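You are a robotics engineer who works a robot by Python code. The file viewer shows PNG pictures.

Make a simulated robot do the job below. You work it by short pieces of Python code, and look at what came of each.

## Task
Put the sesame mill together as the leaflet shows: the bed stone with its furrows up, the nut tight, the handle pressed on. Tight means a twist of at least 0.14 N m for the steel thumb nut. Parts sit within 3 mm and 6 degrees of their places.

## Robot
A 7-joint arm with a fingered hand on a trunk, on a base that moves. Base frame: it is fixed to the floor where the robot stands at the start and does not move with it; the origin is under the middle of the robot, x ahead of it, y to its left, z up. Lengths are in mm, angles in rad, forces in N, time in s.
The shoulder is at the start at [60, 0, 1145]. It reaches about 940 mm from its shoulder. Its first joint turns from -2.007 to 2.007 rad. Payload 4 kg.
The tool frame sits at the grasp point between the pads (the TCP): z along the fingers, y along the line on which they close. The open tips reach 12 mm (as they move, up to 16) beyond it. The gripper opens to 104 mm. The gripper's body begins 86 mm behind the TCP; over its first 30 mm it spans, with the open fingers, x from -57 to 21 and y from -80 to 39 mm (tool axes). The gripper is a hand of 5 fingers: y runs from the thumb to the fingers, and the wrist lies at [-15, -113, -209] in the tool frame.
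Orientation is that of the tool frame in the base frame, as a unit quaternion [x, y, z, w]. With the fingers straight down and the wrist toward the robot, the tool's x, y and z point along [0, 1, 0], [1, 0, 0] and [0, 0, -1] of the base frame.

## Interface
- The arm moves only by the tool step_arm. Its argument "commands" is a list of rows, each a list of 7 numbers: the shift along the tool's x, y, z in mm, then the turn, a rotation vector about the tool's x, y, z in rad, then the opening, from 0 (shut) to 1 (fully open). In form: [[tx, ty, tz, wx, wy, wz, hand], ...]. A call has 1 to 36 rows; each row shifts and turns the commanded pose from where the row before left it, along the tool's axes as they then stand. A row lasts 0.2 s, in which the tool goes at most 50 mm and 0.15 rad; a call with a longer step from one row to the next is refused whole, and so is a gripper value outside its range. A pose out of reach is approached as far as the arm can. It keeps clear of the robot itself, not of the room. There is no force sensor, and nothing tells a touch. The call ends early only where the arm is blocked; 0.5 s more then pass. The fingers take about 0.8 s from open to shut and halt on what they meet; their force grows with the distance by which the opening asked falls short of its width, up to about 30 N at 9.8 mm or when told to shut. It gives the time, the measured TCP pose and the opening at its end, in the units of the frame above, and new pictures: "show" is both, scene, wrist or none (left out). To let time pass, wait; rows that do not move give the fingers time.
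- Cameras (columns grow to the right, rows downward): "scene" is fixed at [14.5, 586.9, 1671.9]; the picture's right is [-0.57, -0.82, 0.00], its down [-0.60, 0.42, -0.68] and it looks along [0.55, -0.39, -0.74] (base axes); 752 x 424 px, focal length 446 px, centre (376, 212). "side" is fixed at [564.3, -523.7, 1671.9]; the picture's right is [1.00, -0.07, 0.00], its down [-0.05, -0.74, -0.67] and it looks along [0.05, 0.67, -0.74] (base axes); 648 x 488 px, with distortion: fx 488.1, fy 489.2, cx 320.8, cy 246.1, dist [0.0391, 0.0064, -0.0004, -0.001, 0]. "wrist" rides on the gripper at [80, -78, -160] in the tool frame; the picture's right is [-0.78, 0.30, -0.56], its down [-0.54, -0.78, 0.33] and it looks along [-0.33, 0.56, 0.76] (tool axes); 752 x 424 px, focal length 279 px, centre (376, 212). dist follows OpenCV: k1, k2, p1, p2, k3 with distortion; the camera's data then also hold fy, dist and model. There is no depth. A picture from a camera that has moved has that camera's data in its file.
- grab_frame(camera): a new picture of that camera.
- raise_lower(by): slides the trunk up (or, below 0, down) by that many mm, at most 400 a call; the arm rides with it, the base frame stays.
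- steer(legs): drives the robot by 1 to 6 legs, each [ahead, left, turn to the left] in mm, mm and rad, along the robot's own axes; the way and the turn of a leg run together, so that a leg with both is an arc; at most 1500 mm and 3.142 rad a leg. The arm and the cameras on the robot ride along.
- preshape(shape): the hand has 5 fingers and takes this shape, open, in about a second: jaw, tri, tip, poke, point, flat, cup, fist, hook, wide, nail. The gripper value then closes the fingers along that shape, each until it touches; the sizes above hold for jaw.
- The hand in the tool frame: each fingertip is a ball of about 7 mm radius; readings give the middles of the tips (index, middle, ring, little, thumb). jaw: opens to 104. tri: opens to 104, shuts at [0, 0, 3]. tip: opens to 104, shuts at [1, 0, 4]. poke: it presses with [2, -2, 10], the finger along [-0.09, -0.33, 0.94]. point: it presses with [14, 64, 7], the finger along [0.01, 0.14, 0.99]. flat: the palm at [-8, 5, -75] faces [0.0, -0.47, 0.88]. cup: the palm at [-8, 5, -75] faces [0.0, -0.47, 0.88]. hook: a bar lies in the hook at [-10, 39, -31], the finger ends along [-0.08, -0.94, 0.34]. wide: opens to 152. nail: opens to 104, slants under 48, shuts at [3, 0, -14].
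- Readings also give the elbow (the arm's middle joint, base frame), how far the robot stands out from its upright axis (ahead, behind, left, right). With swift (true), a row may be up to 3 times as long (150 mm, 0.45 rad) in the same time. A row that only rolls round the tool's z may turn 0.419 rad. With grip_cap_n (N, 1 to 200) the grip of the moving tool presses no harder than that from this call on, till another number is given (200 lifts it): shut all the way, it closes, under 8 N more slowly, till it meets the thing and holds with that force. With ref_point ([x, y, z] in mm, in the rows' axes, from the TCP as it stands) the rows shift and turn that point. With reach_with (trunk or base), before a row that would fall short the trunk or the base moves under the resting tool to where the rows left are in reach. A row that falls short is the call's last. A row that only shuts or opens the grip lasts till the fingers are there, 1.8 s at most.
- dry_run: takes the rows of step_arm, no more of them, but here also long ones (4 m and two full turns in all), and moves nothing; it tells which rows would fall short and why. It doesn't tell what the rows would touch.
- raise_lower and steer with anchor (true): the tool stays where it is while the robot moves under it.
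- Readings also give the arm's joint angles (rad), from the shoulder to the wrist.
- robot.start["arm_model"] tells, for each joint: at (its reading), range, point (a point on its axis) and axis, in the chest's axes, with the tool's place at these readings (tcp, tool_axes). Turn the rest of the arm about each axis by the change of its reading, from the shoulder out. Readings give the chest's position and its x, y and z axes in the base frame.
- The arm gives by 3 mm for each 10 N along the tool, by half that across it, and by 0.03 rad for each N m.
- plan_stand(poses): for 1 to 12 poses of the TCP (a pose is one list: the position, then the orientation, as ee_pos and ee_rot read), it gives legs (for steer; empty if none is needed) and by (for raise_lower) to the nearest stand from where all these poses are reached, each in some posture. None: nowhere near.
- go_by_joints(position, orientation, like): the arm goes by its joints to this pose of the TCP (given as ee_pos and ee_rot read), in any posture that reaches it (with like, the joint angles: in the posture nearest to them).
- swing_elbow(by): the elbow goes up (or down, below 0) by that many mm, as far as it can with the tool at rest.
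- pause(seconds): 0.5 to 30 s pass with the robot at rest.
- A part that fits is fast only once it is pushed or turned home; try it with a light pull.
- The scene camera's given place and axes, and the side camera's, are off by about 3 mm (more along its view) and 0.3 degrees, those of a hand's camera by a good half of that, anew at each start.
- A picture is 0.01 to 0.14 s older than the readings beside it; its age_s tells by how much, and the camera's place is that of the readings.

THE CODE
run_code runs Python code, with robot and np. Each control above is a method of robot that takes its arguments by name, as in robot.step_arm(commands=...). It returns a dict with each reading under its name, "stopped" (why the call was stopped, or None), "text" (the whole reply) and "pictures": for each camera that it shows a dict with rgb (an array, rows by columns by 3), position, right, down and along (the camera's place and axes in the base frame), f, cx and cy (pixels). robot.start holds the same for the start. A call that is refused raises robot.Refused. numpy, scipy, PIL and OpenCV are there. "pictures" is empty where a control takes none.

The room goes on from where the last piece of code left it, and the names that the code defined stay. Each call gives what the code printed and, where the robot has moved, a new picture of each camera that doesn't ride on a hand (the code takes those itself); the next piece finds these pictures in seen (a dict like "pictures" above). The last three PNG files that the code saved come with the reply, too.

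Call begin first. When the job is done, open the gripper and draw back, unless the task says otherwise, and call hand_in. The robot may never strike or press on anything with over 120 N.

Request:
begin()

```text
The code runs in /workdir/runs/start0.
t: 0.0
ee_pos: [489.5, -23.8, 1108.0]
ee_rot: [0.707, 0.707, 0.0, 0.0]
width: 103.7
shape: jaw
fingertips: [[5.9, 58.0, 2.7], [-11.4, 59.4, 3.6], [-28.5, 58.7, -0.2], [-42.5, 57.1, -19.2], [-0.2, -59.7, 2.0]]
joint angles: [0.672, 0.056, 0.562, 2.054, 0.11, 0.401, -0.206]
elbow: [77.6, -10.6, 1495.0]
trunk travel left (down, up): [-725.0, 265.0]
robot x, y, heading: [-0.4, -1.0, -0.001]
stands out: [566.0, 276.0, 276.0, 276.0]
chest position: [0.3, 0.4, 1145.0]
chest axes: [[1.0, 0.0, -0.0008], [0.0, 1.0, -0.0005], [0.0008, 0.0005, 1.0]]
at 0 s; pictures: scene, side
```

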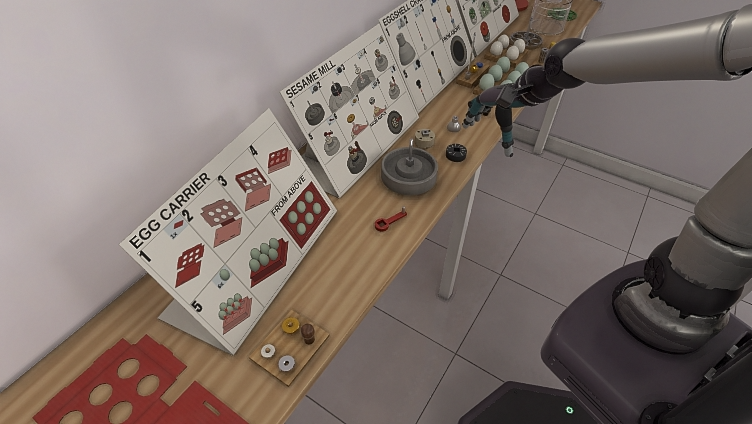

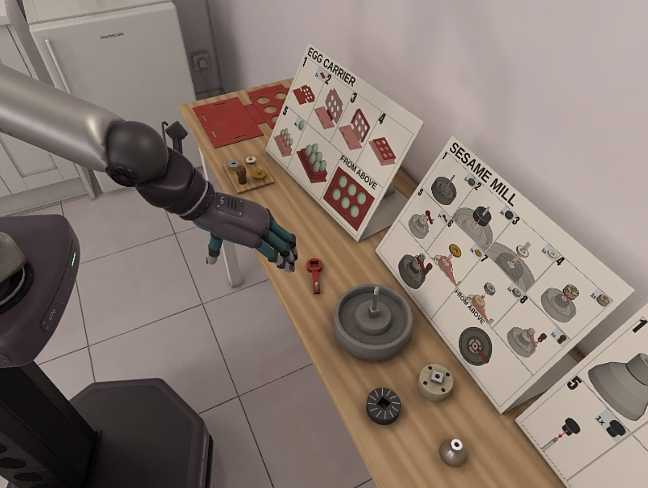

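```python
from PIL import Image
import cv2, json
print(robot.start.keys())
for k,v in robot.start.items():
    if k!='pictures': print(k, v)
for k,p in robot.start['pictures'].items():
    print(k,{a:b for a,b in p.items() if a!='rgb'})
def save(rgb,name,box=None,s=1):
    im=Image.fromarray(np.asarray(rgb))
    if box: im=im.crop(box)
    if s!=1: im=im.resize((int(im.width*s),int(im.height*s)),Image.BICUBIC)
    im.save(name)
r=robot.grab_frame(camera='wrist')
print(r['text'])
save(r['pictures']['wrist']['rgb'],'w.png',s=2)
save(robot.start['pictures']['side']['rgb'],'a.png',(370,120,648,430),4)
save(robot.start['pictures']['scene']['rgb'],'b.png',(270,20,520,250),5)
```

```text
dict_keys(['stopped', 'text', 't', 'ee_pos', 'ee_rot', 'width', 'shape', 'fingertips', 'joint angles', 'elbow', 'trunk travel left (down, up)', 'robot x, y, heading', 'stands out', 'chest position', 'chest axes', 'pictures', 'arm_model'])
stopped None
text t: 0.0
ee_pos: [489.5, -23.8, 1108.0]
ee_rot: [0.707, 0.707, 0.0, 0.0]
width: 103.7
shape: jaw
fingertips: [[5.9, 58.0, 2.7], [-11.4, 59.4, 3.6], [-28.5, 58.7, -0.2], [-42.5, 57.1, -19.2], [-0.2, -59.7, 2.0]]
joint angles: [0.672, 0.056, 0.562, 2.054, 0.11, 0.401, -0.206]
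elbow: [77.6, -10.6, 1495.0]
trunk travel left (down, up): [-725.0, 265.0]
robot x, y, heading: [-0.4, -1.0, -0.001]
stands out: [566.0, 276.0, 276.0, 276.0]
chest position: [0.3, 0.4, 1145.0]
chest axes: [[1.0, 0.0, -0.0008], [0.0, 1.0, -0.0005], [0.0008, 0.0005, 1.0]]
t 0.0
ee_pos [489.5, -23.8, 1108.0]
ee_rot [0.707, 0.707, 0.0, 0.0]
width 103.7
shape jaw
fingertips [[5.9, 58.0, 2.7], [-11.4, 59.4, 3.6], [-28.5, 58.7, -0.2], [-42.5, 57.1, -19.2], [-0.2, -59.7, 2.0]]
joint angles [0.672, 0.056, 0.562, 2.054, 0.11, 0.401, -0.206]
elbow [77.6, -10.6, 1495.0]
trunk travel left (down, up) [-725.0, 265.0]
robot x, y, heading [-0.4, -1.0, -0.001]
stands out [566.0, 276.0, 276.0, 276.0]
chest position [0.3, 0.4, 1145.0]
chest axes [[1.0, 0.0, -0.0008], [0.0, 1.0, -0.0005], [0.0008, 0.0005, 1.0]]
arm_model {'at': [0.67108, 0.05515, 0.562, 2.0546, 0.10926, 0.40055, -0.2063], 'range': [[-1.95477, 1.95477], [-0.31416, 2.70526], [-2.56563, 2.56563], [0.03491, 2.6529], [-2.86234, 2.86234], [-2.00713, 2.00713], [-3.00197, 3.00197]], 'point': [[59.1, -0.5, -99.8], [59.1, -0.6, 0.2], [63.5, -4.2, 105.0], [73.9, -12.8, 349.6], [170.1, -21.7, 293.1], [374.7, -40.6, 172.9], [416.9, -40.6, 117.0]], 'axis': [[0.0008, 0.0005, -1.0], [0.6218, 0.7831, 0.0009], [0.0423, -0.0348, 0.9985], [0.1095, 0.9935, 0.03], [0.8594, -0.0795, -0.505], [0.1634, 0.9788, 0.1239], [0.6025, 0.0004, -0.7981]], 'slides': [False, False, False, False, False, False, False], 'tcp': [488.3, -25.5, -36.2], 'tool_axes': [[-0.0001, 1.0, 0.0005], [1.0, 0.0001, 0.0008], [0.0008, 0.0005, -1.0]]}
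scene {'position': array([  14.5,  586.9, 1671.9]), 'right': array([-0.5749, -0.8182,  0.    ]), 'down': array([-0.6031,  0.4238, -0.6758]), 'along': array([ 0.5529, -0.3885, -0.7371]), 'f': 445.9, 'cx': 376.0, 'cy': 212.0, 'age_s': 0.103}
wrist {'position': array([ 412. ,   55.2, 1267.6]), 'right': array([ 0.2962, -0.7759,  0.5571]), 'down': array([-0.7769, -0.535 , -0.3319]), 'along': array([ 0.5555, -0.3345, -0.7613]), 'f': 279.2, 'cx': 376.0, 'cy': 212.0, 'age_s': 0.032}
side {'position': array([ 564.3, -523.7, 1671.9]), 'right': array([ 0.9977, -0.0674,  0.    ]), 'down': array([-0.0498, -0.7366, -0.6745]), 'along': array([ 0.0455,  0.673 , -0.7382]), 'f': 488.1, 'cx': 320.8, 'cy': 246.1, 'fy': 489.2, 'dist': array([ 0.0391,  0.0064, -0.0004, -0.001 ,  0.    ]), 'model': 'radial', 'age_s': 0.069}
taken
at 0 s; pictures: w.png, a.png, b.png
```

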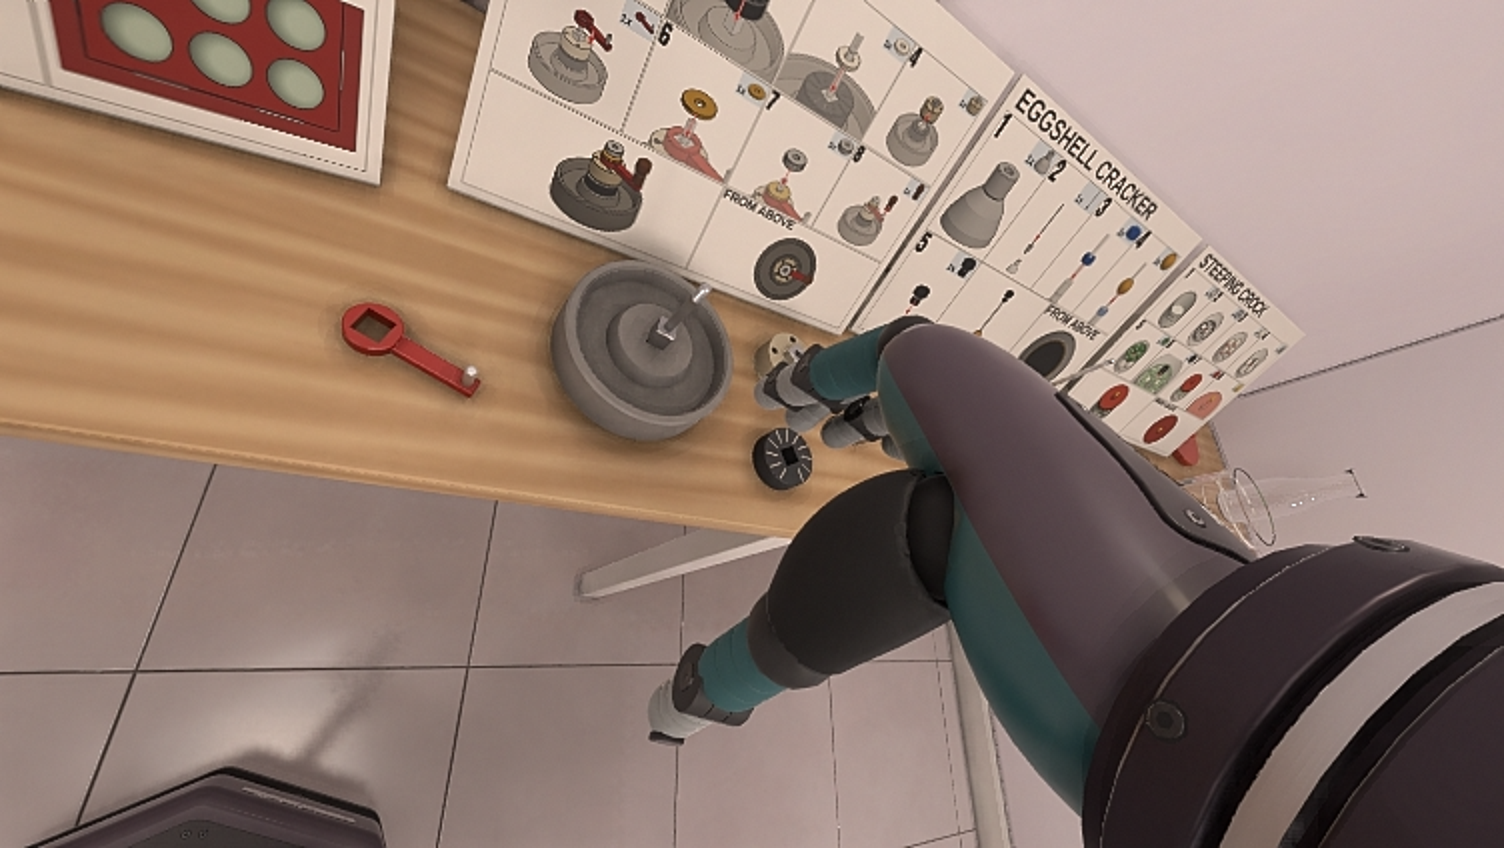

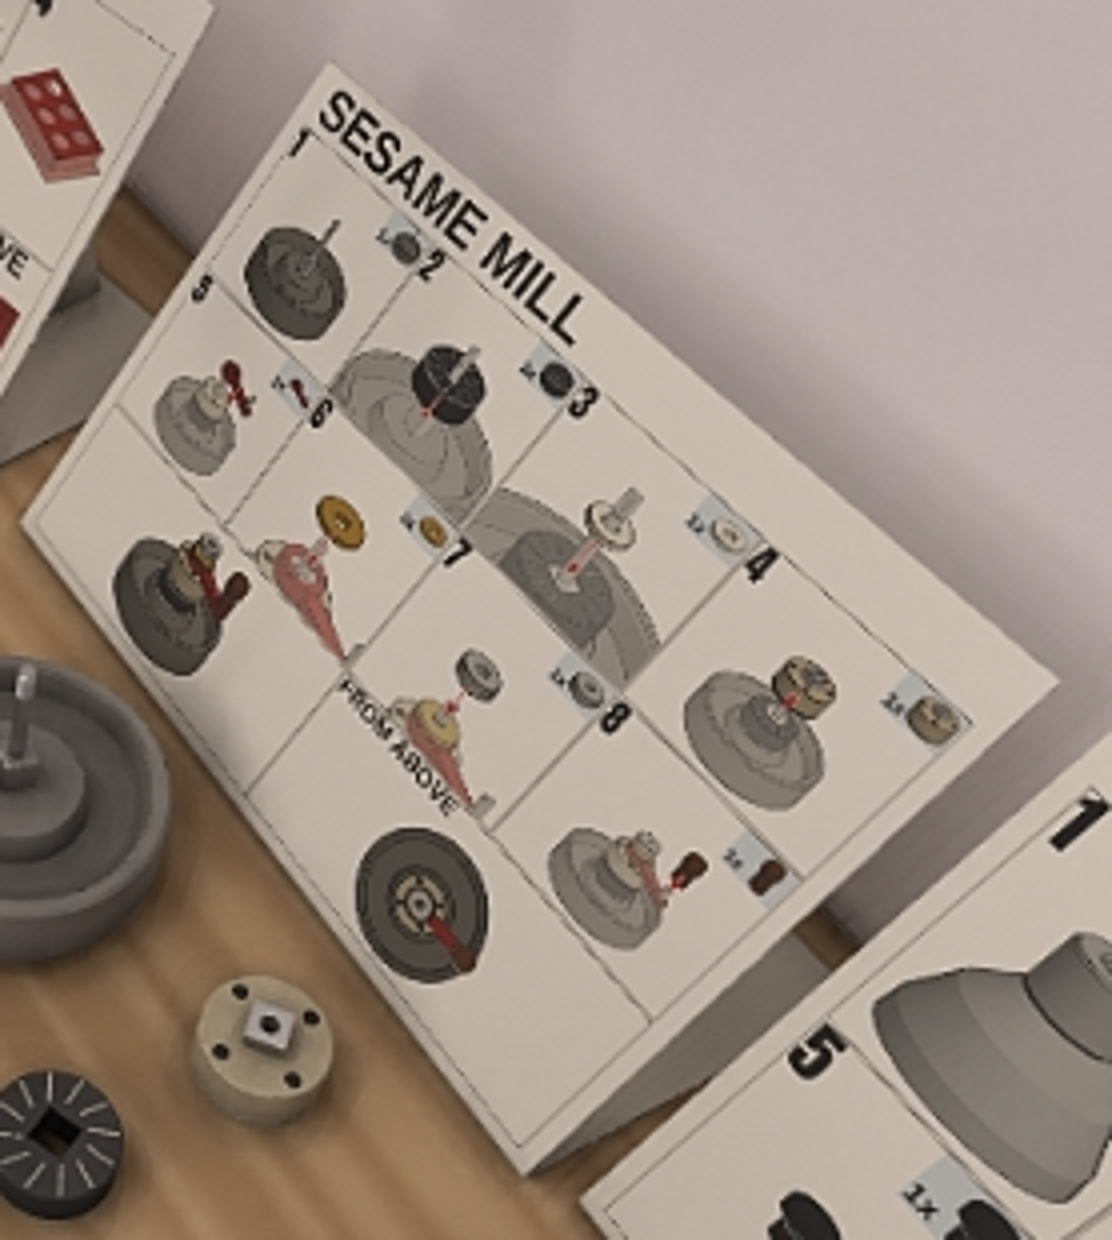

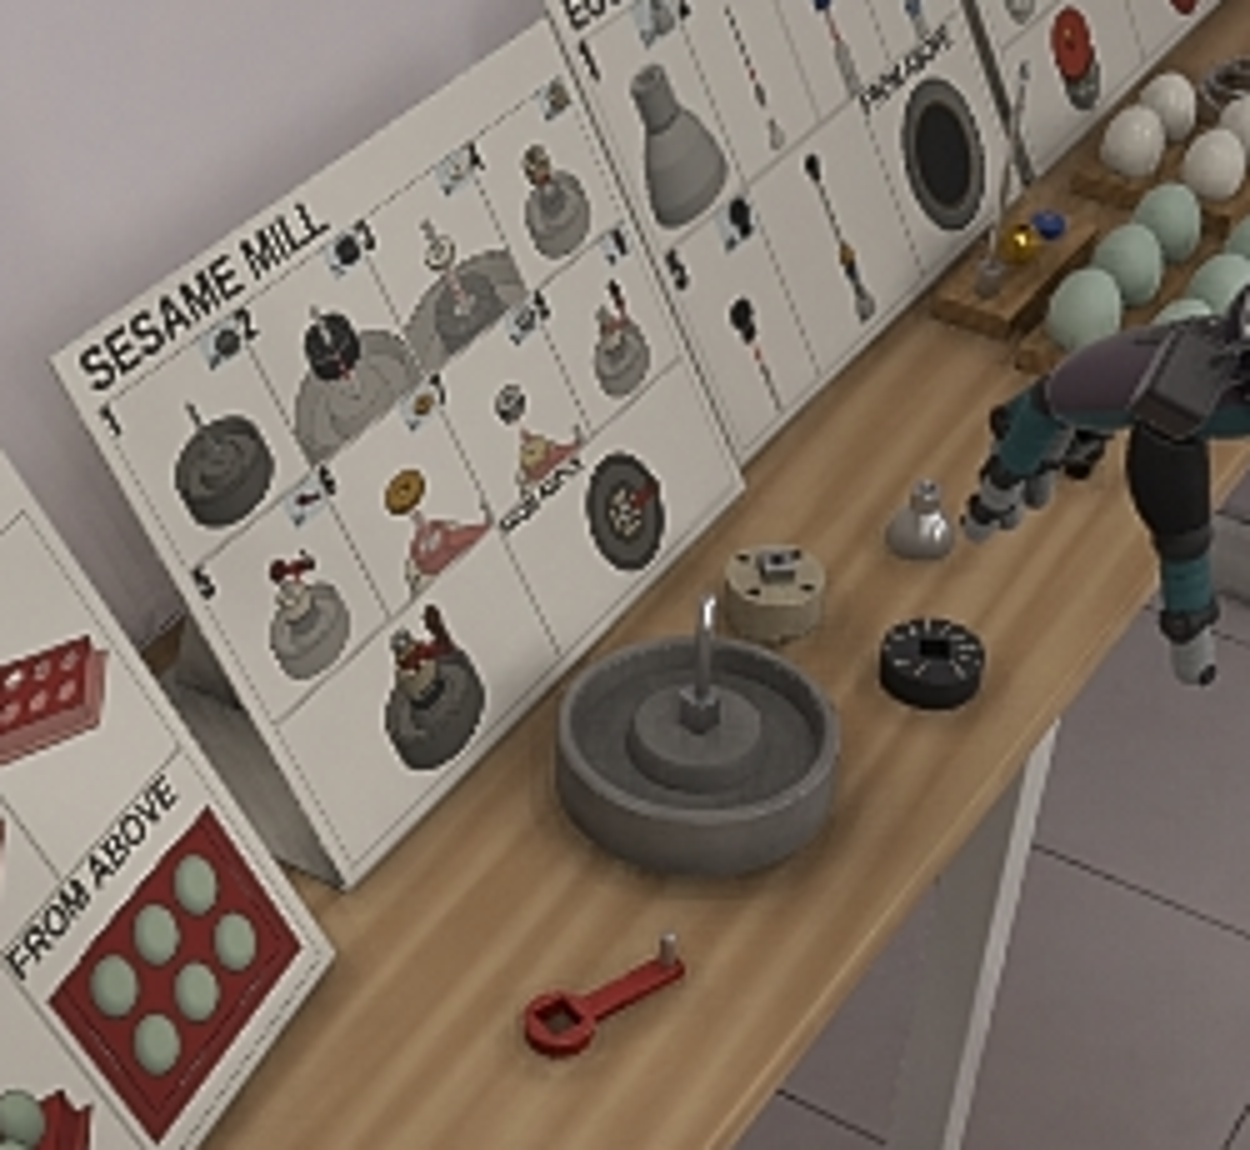

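```python
from scipy.spatial.transform import Rotation as Rot
np.set_printoptions(precision=2,suppress=True,linewidth=150)
def ray(c,uv):
    u,v=uv
    fy=c.get('fy',c['f'])
    if 'dist' in c:
        K=np.array([[c['f'],0,c['cx']],[0,fy,c['cy']],[0,0,1]])
        x,y=cv2.undistortPoints(np.array([[[u,v]]],float),K,np.array(c['dist']))[0,0]
    else:
        x,y=(u-c['cx'])/c['f'],(v-c['cy'])/fy
    d=x*np.array(c['right'])+y*np.array(c['down'])+np.array(c['along'])
    return np.array(c['position'],float),d/np.linalg.norm(d)
def proj(c,P):
    P=np.atleast_2d(np.array(P,float))-np.array(c['position'])
    z=P@np.array(c['along']); x=P@np.array(c['right'])/z; y=P@np.array(c['down'])/z
    if 'dist' in c:
        k1,k2,p1,p2,k3=c['dist']; r2=x*x+y*y; f=1+k1*r2+k2*r2**2+k3*r2**3
        x,y=x*f+2*p1*x*y+p2*(r2+2*x*x), y*f+p1*(r2+2*y*y)+2*p2*x*y
    return np.stack([c['cx']+c['f']*x,c['cy']+c.get('fy',c['f'])*y],-1)
def onz(c,uv,z):
    o,d=ray(c,uv); return o+d*(z-o[2])/d[2]
def tri(obs):
    A=np.zeros((3,3));b=np.zeros(3)
    rs=[ray(c,uv) for c,uv in obs]
    for o,d in rs:
        M=np.eye(3)-np.outer(d,d);A+=M;b+=M@o
    P=np.linalg.solve(A,b)
    return P,np.array([np.linalg.norm(np.cross(P-o,d)) for o,d in rs])
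S0=robot.start['pictures']['scene'];D0=robot.start['pictures']['side'];W0=r['pictures']['wrist']
print('spindle top',tri([(S0,(270+709/5,20+598/5)),(D0,(370+27/4,120+675/4)),(W0,(703/2,291/2))]))
print('bed',tri([(S0,(270+932/5,20+648/5)),(D0,(370+55/4,120+1130/4)),(W0,(789/2,455/2))]))
print('runner',tri([(S0,(270+778/5,20+558/5)),(D0,(370+269/4,120+1024/4))]))
print('crank hole',tri([(S0,(270+559/5,20+1017/5)),(D0,(315,264)),(W0,(372/2,325/2))]))
print('crank pin',tri([(S0,(270+669/5,20+938/5)),(W0,(471/2,371/2))]))
print('nut',tri([(S0,(286.5,362)),(D0,(233,162))]))
print('white',tri([(S0,(268,350)),(D0,(251,159))]))
print('brass',tri([(S0,(291,324)),(D0,(259,172))]))
print('handle',tri([(S0,(307,328)),(D0,(240,170))]))
save(S0['rgb'],'a.png',(235,290,345,400),9)
save(D0['rgb'],'b.png',(205,135,295,205),11)
```

```text
spindle top (array([697.51,   0.71, 971.92]), array([6.06, 4.1 , 2.83]))
bed (array([ 693.81, -164.16,  866.84]), array([8.23, 4.84, 5.29]))
runner (array([ 791.15, -128.34,  880.36]), array([6.23, 6.23]))
crank hole (array([596.18, 165.83, 854.44]), array([6.18, 3.49, 3.41]))
crank pin (array([598.71,  96.22, 863.93]), array([4.88, 4.88]))
nut (array([402.59, 519.5 , 870.46]), array([1.32, 1.32]))
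white (array([448.01, 537.1 , 864.06]), array([1.88, 1.88]))
brass (array([470.13, 475.97, 867.92]), array([2.46, 2.46]))
handle (array([427.62, 457.49, 893.56]), array([0.35, 0.35]))
at 0 s; pictures: a.png, b.png
```

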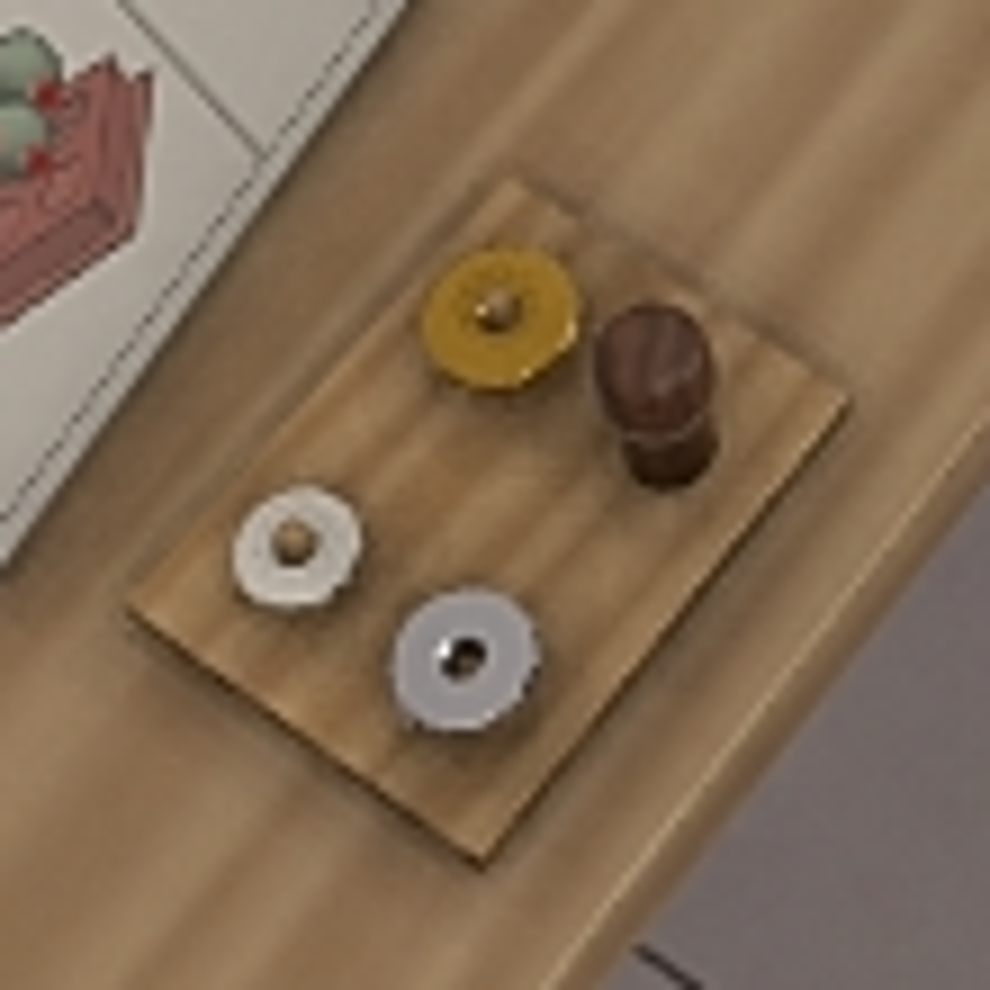

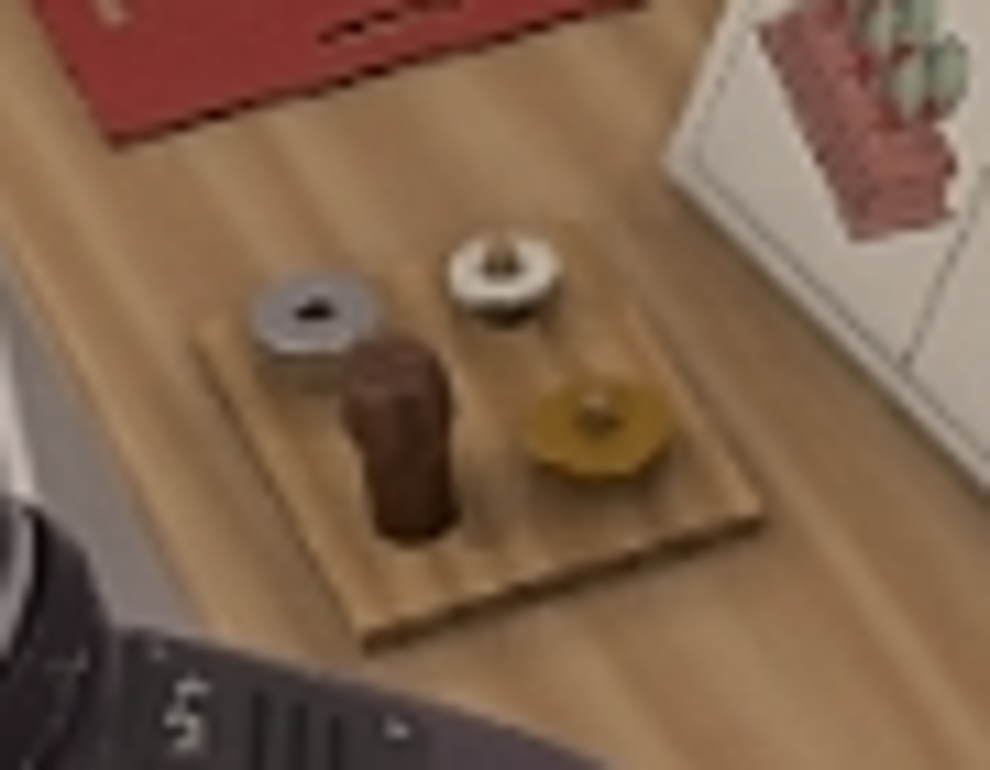

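```python
print('leaf BL',tri([(S0,(270+346/5,20+890/5)),(D0,(370+22/4,120+523/4)),(W0,(448/2,188/2))]))
print('leaf BR',tri([(S0,(270+744/5,20+488/5)),(D0,(370+527/4,120+1175/4)),(W0,(840/2,332/2))]))
print('leaf TL',tri([(S0,(270+52/5,20+358/5)),(D0,(370+331/4,120+63/4))]))
print('leaf TR',tri([(W0,(1019/2,72/2)),(D0,(370+1058/4,120+682/4))]))
for uv in [(280,424),(400,270),(520,125)]: print('edge',onz(S0,uv,848))
ST={'last':robot.start}
def pose(r=None):
    r=r or ST['last']
    return np.array(r['ee_pos'],float),Rot.from_quat(r['ee_rot'])
def Rdown(yaw=0.0):
    # yaw (deg) about base z, from the standard fingers-down pose
    return Rot.from_euler('z',yaw,degrees=True)*Rot.from_matrix(np.array([[0,1,0],[1,0,0],[0,0,-1.]]).T)
ST['p'],ST['R']=pose(); ST['g']=1.0
def mkrows(p0,R0,p1,R1,g,step=40,astep=0.13,n=None):
    dv=(R0.inv()*R1).as_rotvec()
    n=n or max(1,int(np.ceil(np.linalg.norm(p1-p0)/step)),int(np.ceil(np.linalg.norm(dv)/astep)))
    rows=[];R=R0
    for i in range(n):
        t=R.inv().apply((p1-p0)/n)
        rows.append([*map(float,t),*map(float,dv/n),float(g)])
        R=R*Rot.from_rotvec(dv/n)
    return rows
def brief(r):
    p,R=pose(r)
    e=(R*ST['R'].inv()).as_rotvec()
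    print('t',r['t'],'pos',p,'err',p-ST['p'],'rot err(deg)',np.degrees(e),'w',r['width'],'stopped',r['stopped'])
def send(rows,quiet=False,**kw):
    for i in range(0,len(rows),36):
        r=robot.step_arm(commands=rows[i:i+36],**kw)
        ST['last']=r
        if r['stopped']:
            print('STOPPED',r['text']); ST['p'],ST['R']=pose(r); return r
        for row in rows[i:i+36]:
            ST['p']=ST['p']+ST['R'].apply(row[:3]); ST['R']=ST['R']*Rot.from_rotvec(row[3:6]); ST['g']=row[6]
    if not quiet: brief(r)
    return r
def move(p=None,R=None,g=None,step=40,astep=0.13,n=None,hold=0,quiet=False,**kw):
    p=ST['p'] if p is None else np.array(p,float); R=ST['R'] if R is None else R; g=ST['g'] if g is None else g
    rows=mkrows(ST['p'],ST['R'],p,R,g,step,astep,n)+[[0,0,0,0,0,0,g]]*hold
    return send(rows,quiet=quiet,**kw)
def dry(p,R):
    rows=mkrows(ST['p'],ST['R'],np.array(p,float),R,ST['g'])
    return robot.dry_run(commands=rows[:36])['text']
PICS={}
def snap(name,cam='wrist'):
    r=robot.grab_frame(camera=cam); c=dict(r['pictures'][cam]); c['p'],c['R']=pose(); c['tips']=ST['last']['fingertips']; PICS[name]=c; return c
print(dry([600,60,1080],Rdown(20)))
```

```text
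leaf BL (array([735.71, 200.02, 847.89]), array([6.35, 4.03, 4.49]))
leaf BR (array([ 894.57, -188.92,  850.78]), array([10.78,  5.37,  6.13]))
leaf TL (array([ 870.94,  254.89, 1110.75]), array([4.38, 4.38]))
leaf TR (array([1027.91, -135.09, 1120.26]), array([1.14, 1.14]))
edge [318.04 578.45 848.  ]
edge [457.42 209.99 848.  ]
edge [ 674.6 -414.2  848. ]
every row is in reach
fingertips at the last pose, as now bent (base frame): [[652.0, 84.0, 1077.0], [659.0, 69.0, 1076.0], [665.0, 53.0, 1080.0], [668.0, 38.0, 1099.0], [544.0, 39.0, 1078.0]]
at 0 s; pictures: scene, side
```

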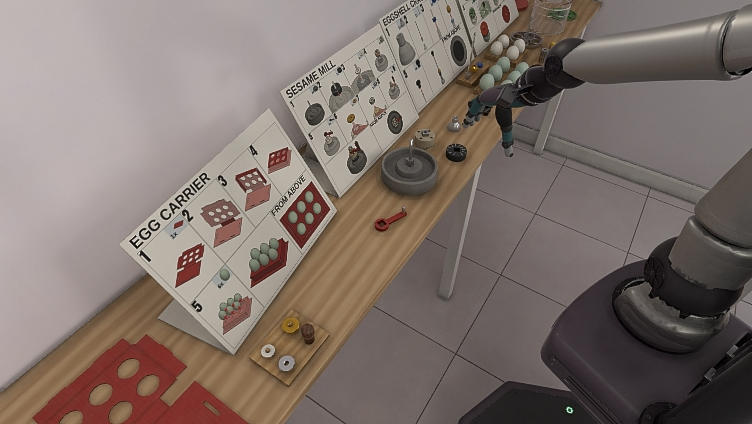

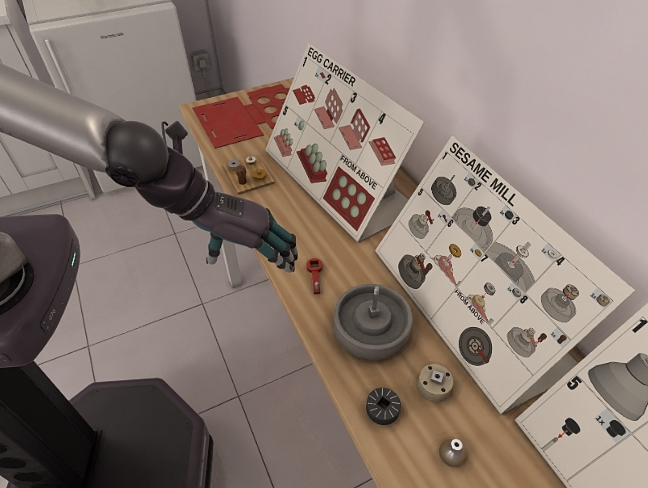

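```python
CAMP=np.array([80,-78,-160.])
p0,R0=pose(robot.start)
CAMP=R0.inv().apply(W0['position']-p0)
CAMR=np.stack([R0.inv().apply(W0[k]) for k in ('right','down','along')],1)
print(CAMP,CAMR)
def wcam(p,R):
    M=R.as_matrix()@CAMR
    return dict(position=np.array(p)+R.apply(CAMP),right=M[:,0],down=M[:,1],along=M[:,2],f=279.2,cx=376.,cy=212.)
LC=np.array([[736,200,848],[895,-189,851],[871,255,1111],[1028,-135,1120]])
for yaw,pit,p in [(20,25,[760,-60,1040]),(20,35,[760,-80,1040]),(10,35,[770,-100,1050])]:
    R=Rdown(yaw)*Rot.from_euler('x',-pit,degrees=True)
    c=wcam(p,R);print(R.apply([0,0,1]),c['position'],proj(c,LC).round().tolist()); print(dry(p,R))
```

```text
[  79.   -77.5 -159.6] [[-0.78 -0.54 -0.33]
 [ 0.3  -0.78  0.56]
 [-0.56  0.33  0.76]]
[ 0.4   0.14 -0.91] [ 603.6   -32.86 1151.89] [[17.0, 193.0], [382.0, 349.0], [203.0, -90.0], [502.0, 172.0]]
every row is in reach
fingertips at the last pose, as now bent (base frame): [[808.0, -37.0, 1062.0], [815.0, -53.0, 1061.0], [819.0, -69.0, 1065.0], [815.0, -87.0, 1081.0], [710.0, -79.0, 1013.0]]
[ 0.54  0.2  -0.82] [ 587.3   -58.79 1126.28] [[-49.0, 206.0], [365.0, 367.0], [179.0, -57.0], [468.0, 179.0]]
every row is in reach
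fingertips at the last pose, as now bent (base frame): [[804.0, -59.0, 1071.0], [811.0, -74.0, 1071.0], [815.0, -91.0, 1074.0], [808.0, -109.0, 1089.0], [715.0, -97.0, 1005.0]]
[ 0.56  0.1  -0.82] [ 603.61  -49.12 1136.28] [[-232.0, 229.0], [338.0, 349.0], [54.0, -140.0], [431.0, 156.0]]
every row is in reach
fingertips at the last pose, as now bent (base frame): [[817.0, -87.0, 1081.0], [822.0, -103.0, 1081.0], [822.0, -120.0, 1084.0], [812.0, -137.0, 1098.0], [723.0, -109.0, 1015.0]]
at 0 s; pictures: scene, side
```

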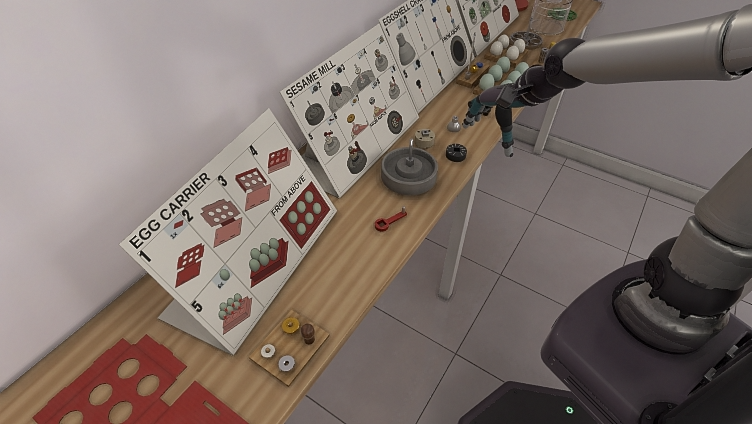

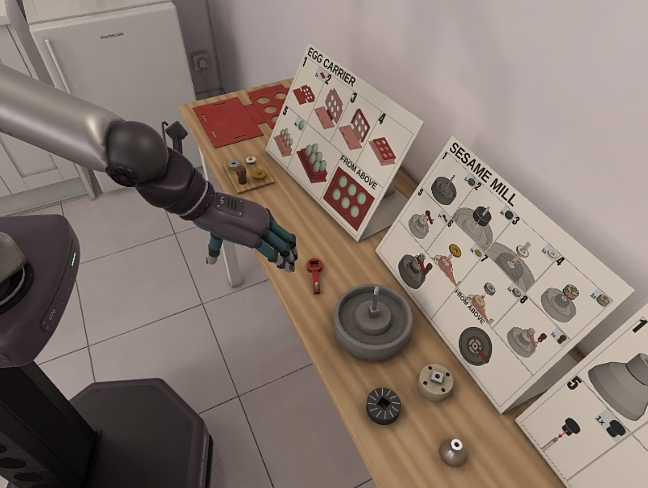

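```python
R=Rdown(28)*Rot.from_euler('x',-42,degrees=True)
move([700,-30,1100],R)
move([810,-10,1070],R)
c=snap('L1'); save(c['rgb'],'a.png',(0,0,520,424),3)
move([850,-110,1070],R)
c=snap('L2'); save(c['rgb'],'b.png',(0,0,520,424),3)
print(ST['last']['text'])
```

```text
t 2.9 pos [ 696.9  -28.3 1099.9] err [-3.1  1.7 -0.1] rot err(deg) [-0.04  0.23  0.06] w 103.6 stopped None
t 4.0 pos [ 808.   -10.5 1068.1] err [-2.  -0.5 -1.9] rot err(deg) [0.01 0.32 0.09] w 103.6 stopped None
t 5.2 pos [ 850.7 -109.  1069.6] err [ 0.7  1.  -0.4] rot err(deg) [-0.05  0.31  0.24] w 103.6 stopped None
t: 5.2
ee_pos: [850.7, -109.0, 1069.6]
ee_rot: [0.48, 0.802, 0.306, 0.182]
width: 103.6
shape: jaw
fingertips: [[5.9, 58.0, 2.7], [-11.4, 59.4, 3.6], [-28.5, 58.7, -0.2], [-42.5, 57.1, -19.2], [-0.2, -59.7, 2.0]]
joint angles: [0.766, 1.438, 1.292, 0.834, 0.082, 0.459, -1.436]
elbow: [310.7, -238.4, 1193.0]
joints allow a turn about the tool's z of: [1.047, -0.524]
trunk travel left (down, up): [-725.0, 265.0]
robot x, y, heading: [-0.4, -1.0, -0.001]
stands out: [914.0, 276.0, 276.0, 318.0]
chest position: [2.3, 0.2, 1145.1]
chest axes: [[1.0, 0.0, -0.0021], [0.0, 1.0, 0.0005], [0.0021, -0.0005, 1.0]]
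at 5 s; pictures: scene, side, a.png, b.png
```

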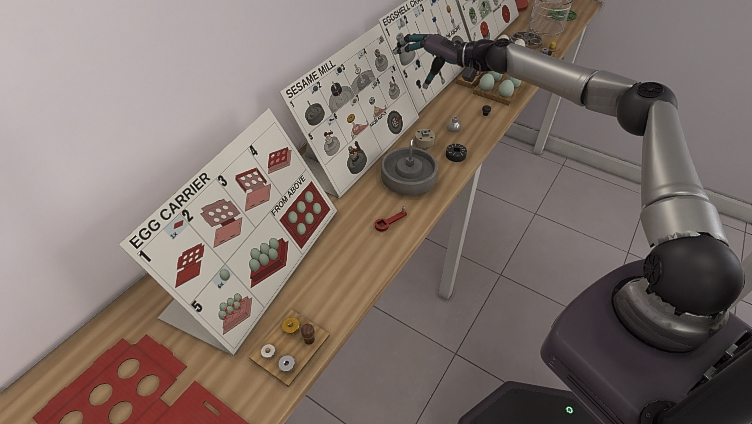

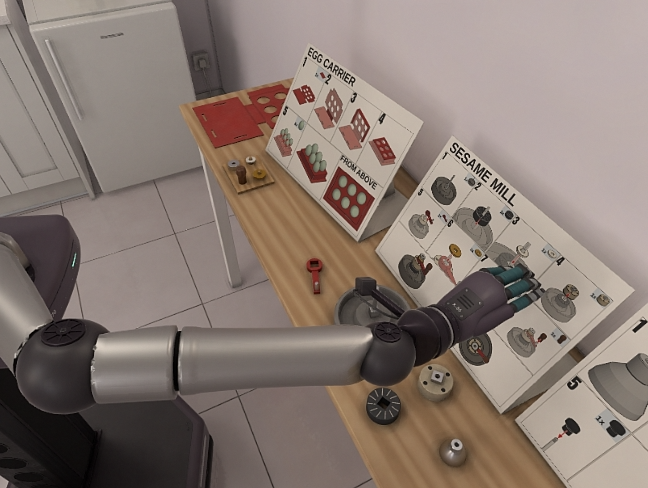

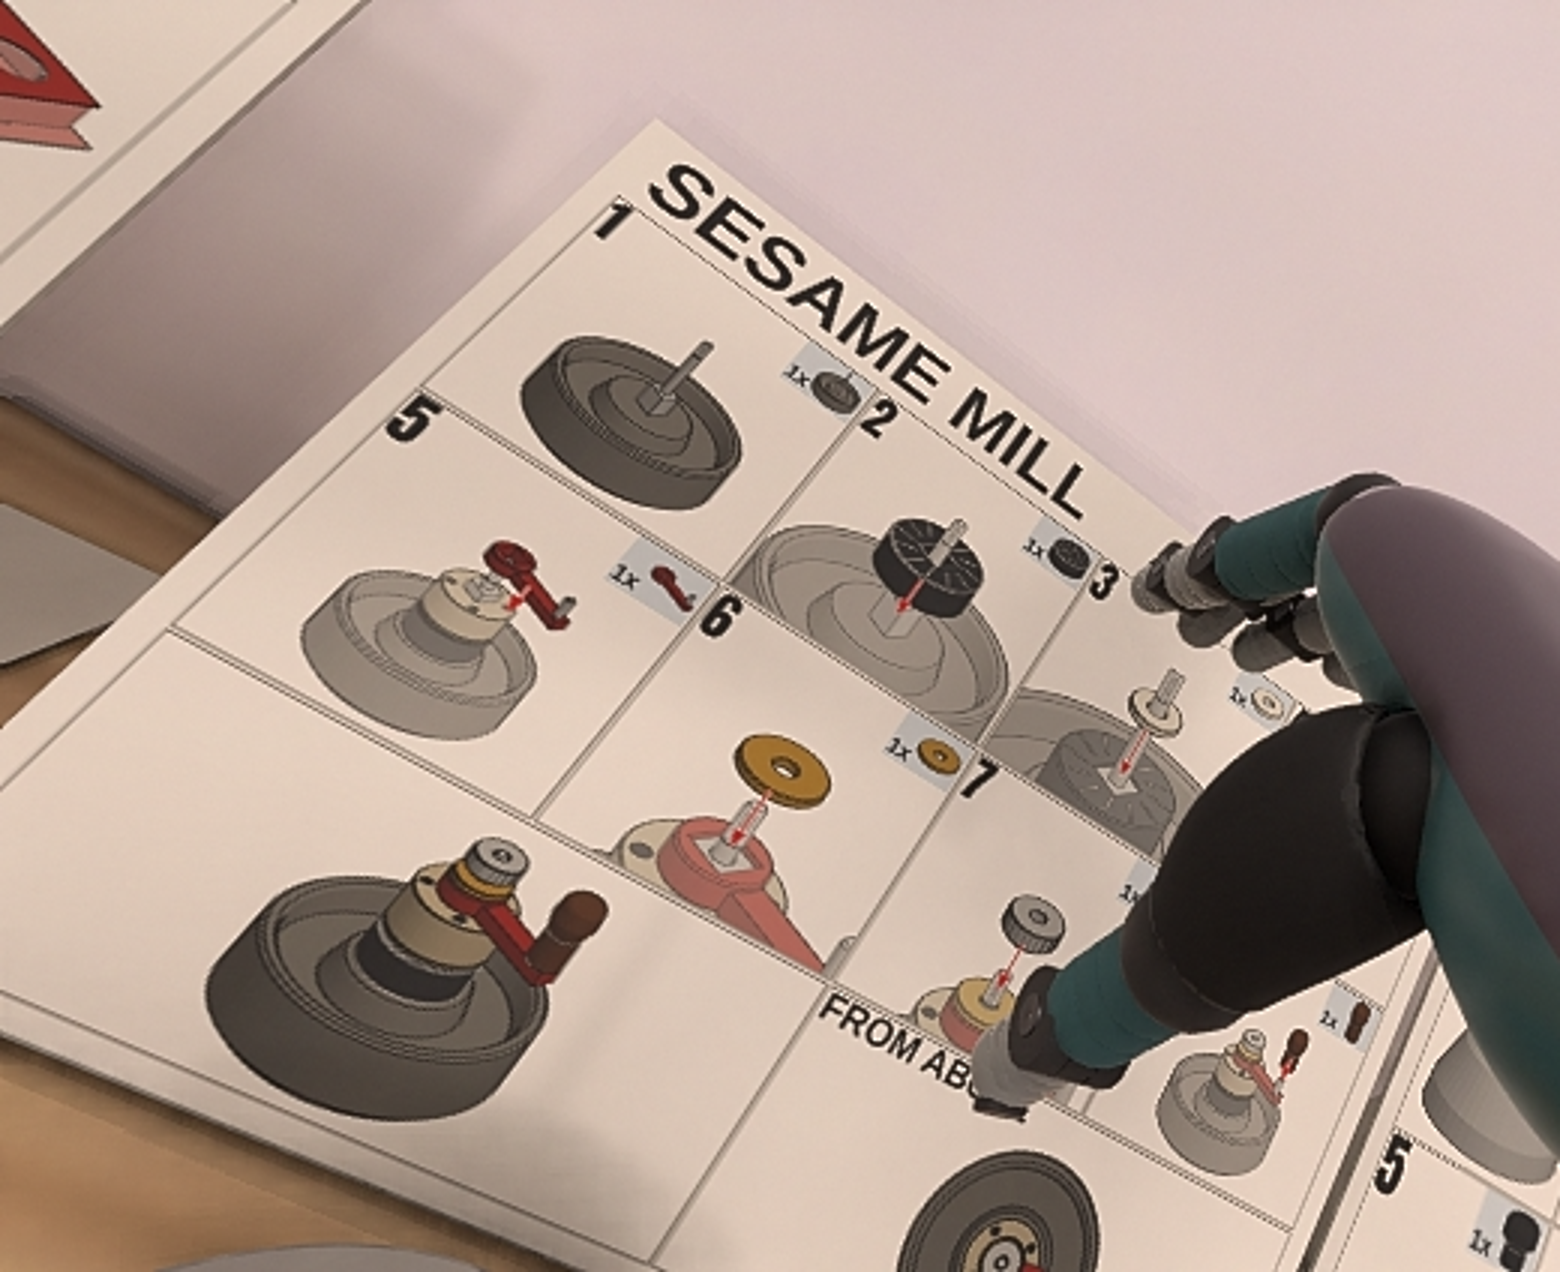

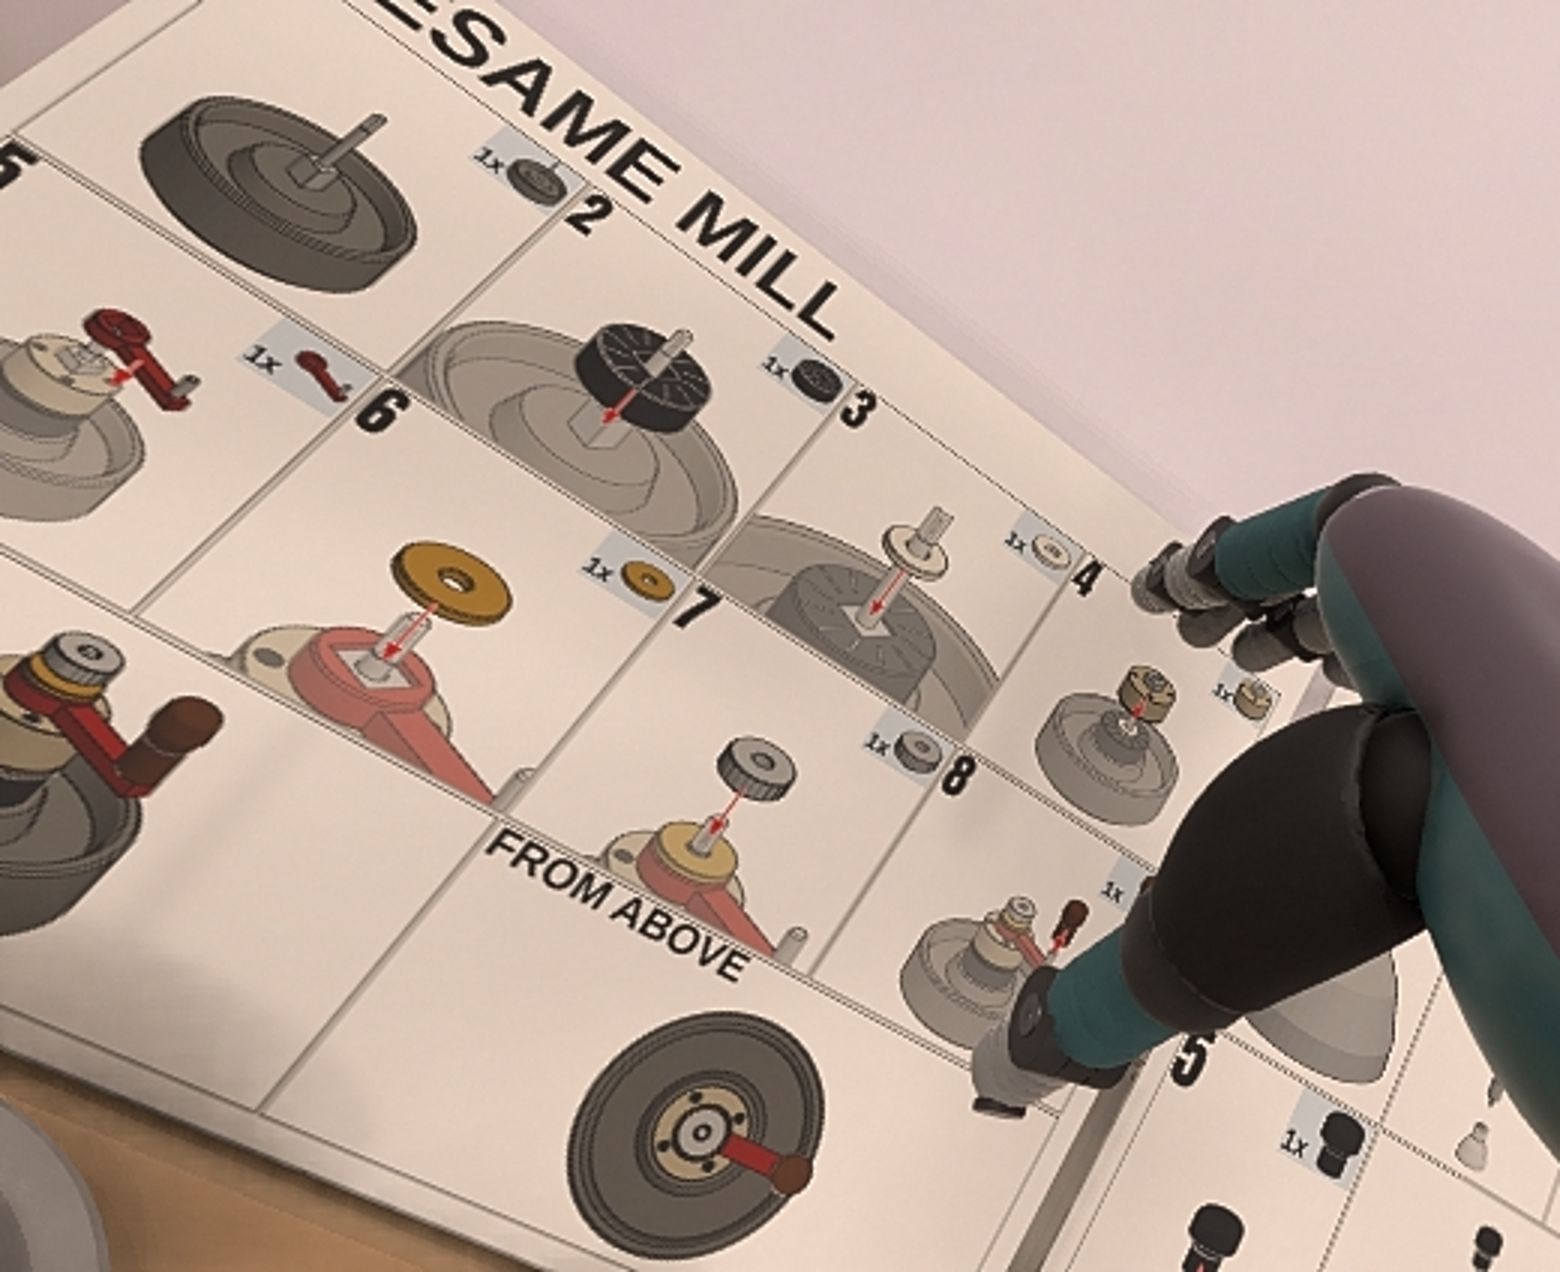

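```python
move([720,-60,1080],Rdown(20))
move([720,-70,1030],Rdown(20))
c=snap('A1'); save(c['rgb'],'a.png',s=2)
print(ST['last']['text'])
move([750,-190,990],Rdown(20))
c=snap('A2'); save(c['rgb'],'b.png',s=2)
move([700,-190,990],Rdown(55))
c=snap('A3'); save(c['rgb'],'c.png',s=2)
print(ST['last']['text'])
```

```text
t 7.0 pos [ 719.9  -59.7 1080.3] err [-0.1  0.3  0.3] rot err(deg) [0.13 0.19 0.04] w 103.6 stopped None
t 8.8 pos [ 721.3  -71.5 1029.3] err [ 1.3 -1.5 -0.7] rot err(deg) [0.1  0.35 0.11] w 103.6 stopped None
t: 8.8
ee_pos: [721.3, -71.5, 1029.3]
ee_rot: [0.573, 0.82, -0.001, -0.003]
width: 103.6
shape: jaw
fingertips: [[5.9, 58.0, 2.7], [-11.4, 59.4, 3.6], [-28.5, 58.7, -0.2], [-42.5, 57.1, -19.2], [-0.2, -59.7, 2.0]]
joint angles: [0.501, 0.866, 0.51, 1.192, -0.042, 0.599, -0.585]
elbow: [294.5, -126.6, 1372.7]
joints allow a turn about the tool's z of: [2.269, -1.047]
trunk travel left (down, up): [-725.0, 265.0]
robot x, y, heading: [-0.4, -1.0, -0.001]
stands out: [799.0, 276.0, 276.0, 276.0]
chest position: [2.2, 0.7, 1145.1]
chest axes: [[1.0, 0.0, -0.002], [0.0, 1.0, 0.0], [0.002, 0.0, 1.0]]
t 10.6 pos [ 748.  -190.9  991.5] err [-2.  -0.9  1.5] rot err(deg) [0.2  0.28 0.11] w 103.6 stopped None
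t 12.2 pos [ 700.6 -191.4  990.4] err [ 0.6 -1.4  0.4] rot err(deg) [ 0.03  0.11 -0.02] w 103.6 stopped None
t: 12.2
ee_pos: [700.6, -191.4, 990.4]
ee_rot: [0.301, 0.954, 0.0, -0.001]
width: 103.6
shape: jaw
fingertips: [[5.9, 58.0, 2.7], [-11.4, 59.4, 3.6], [-28.5, 58.7, -0.2], [-42.5, 57.1, -19.2], [-0.2, -59.7, 2.0]]
joint angles: [0.695, 1.218, 0.733, 0.7, -0.049, 1.203, -1.384]
elbow: [313.2, -209.2, 1265.9]
joints allow a turn about the tool's z of: [2.967, -0.349]
trunk travel left (down, up): [-725.0, 265.0]
robot x, y, heading: [-0.4, -1.0, -0.001]
stands out: [779.0, 276.0, 276.0, 358.0]
chest position: [2.3, 0.1, 1145.1]
chest axes: [[1.0, 0.0, -0.0021], [0.0, 1.0, 0.0006], [0.0021, -0.0006, 1.0]]
at 12 s; pictures: scene, side, a.png, b.png, c.png
```

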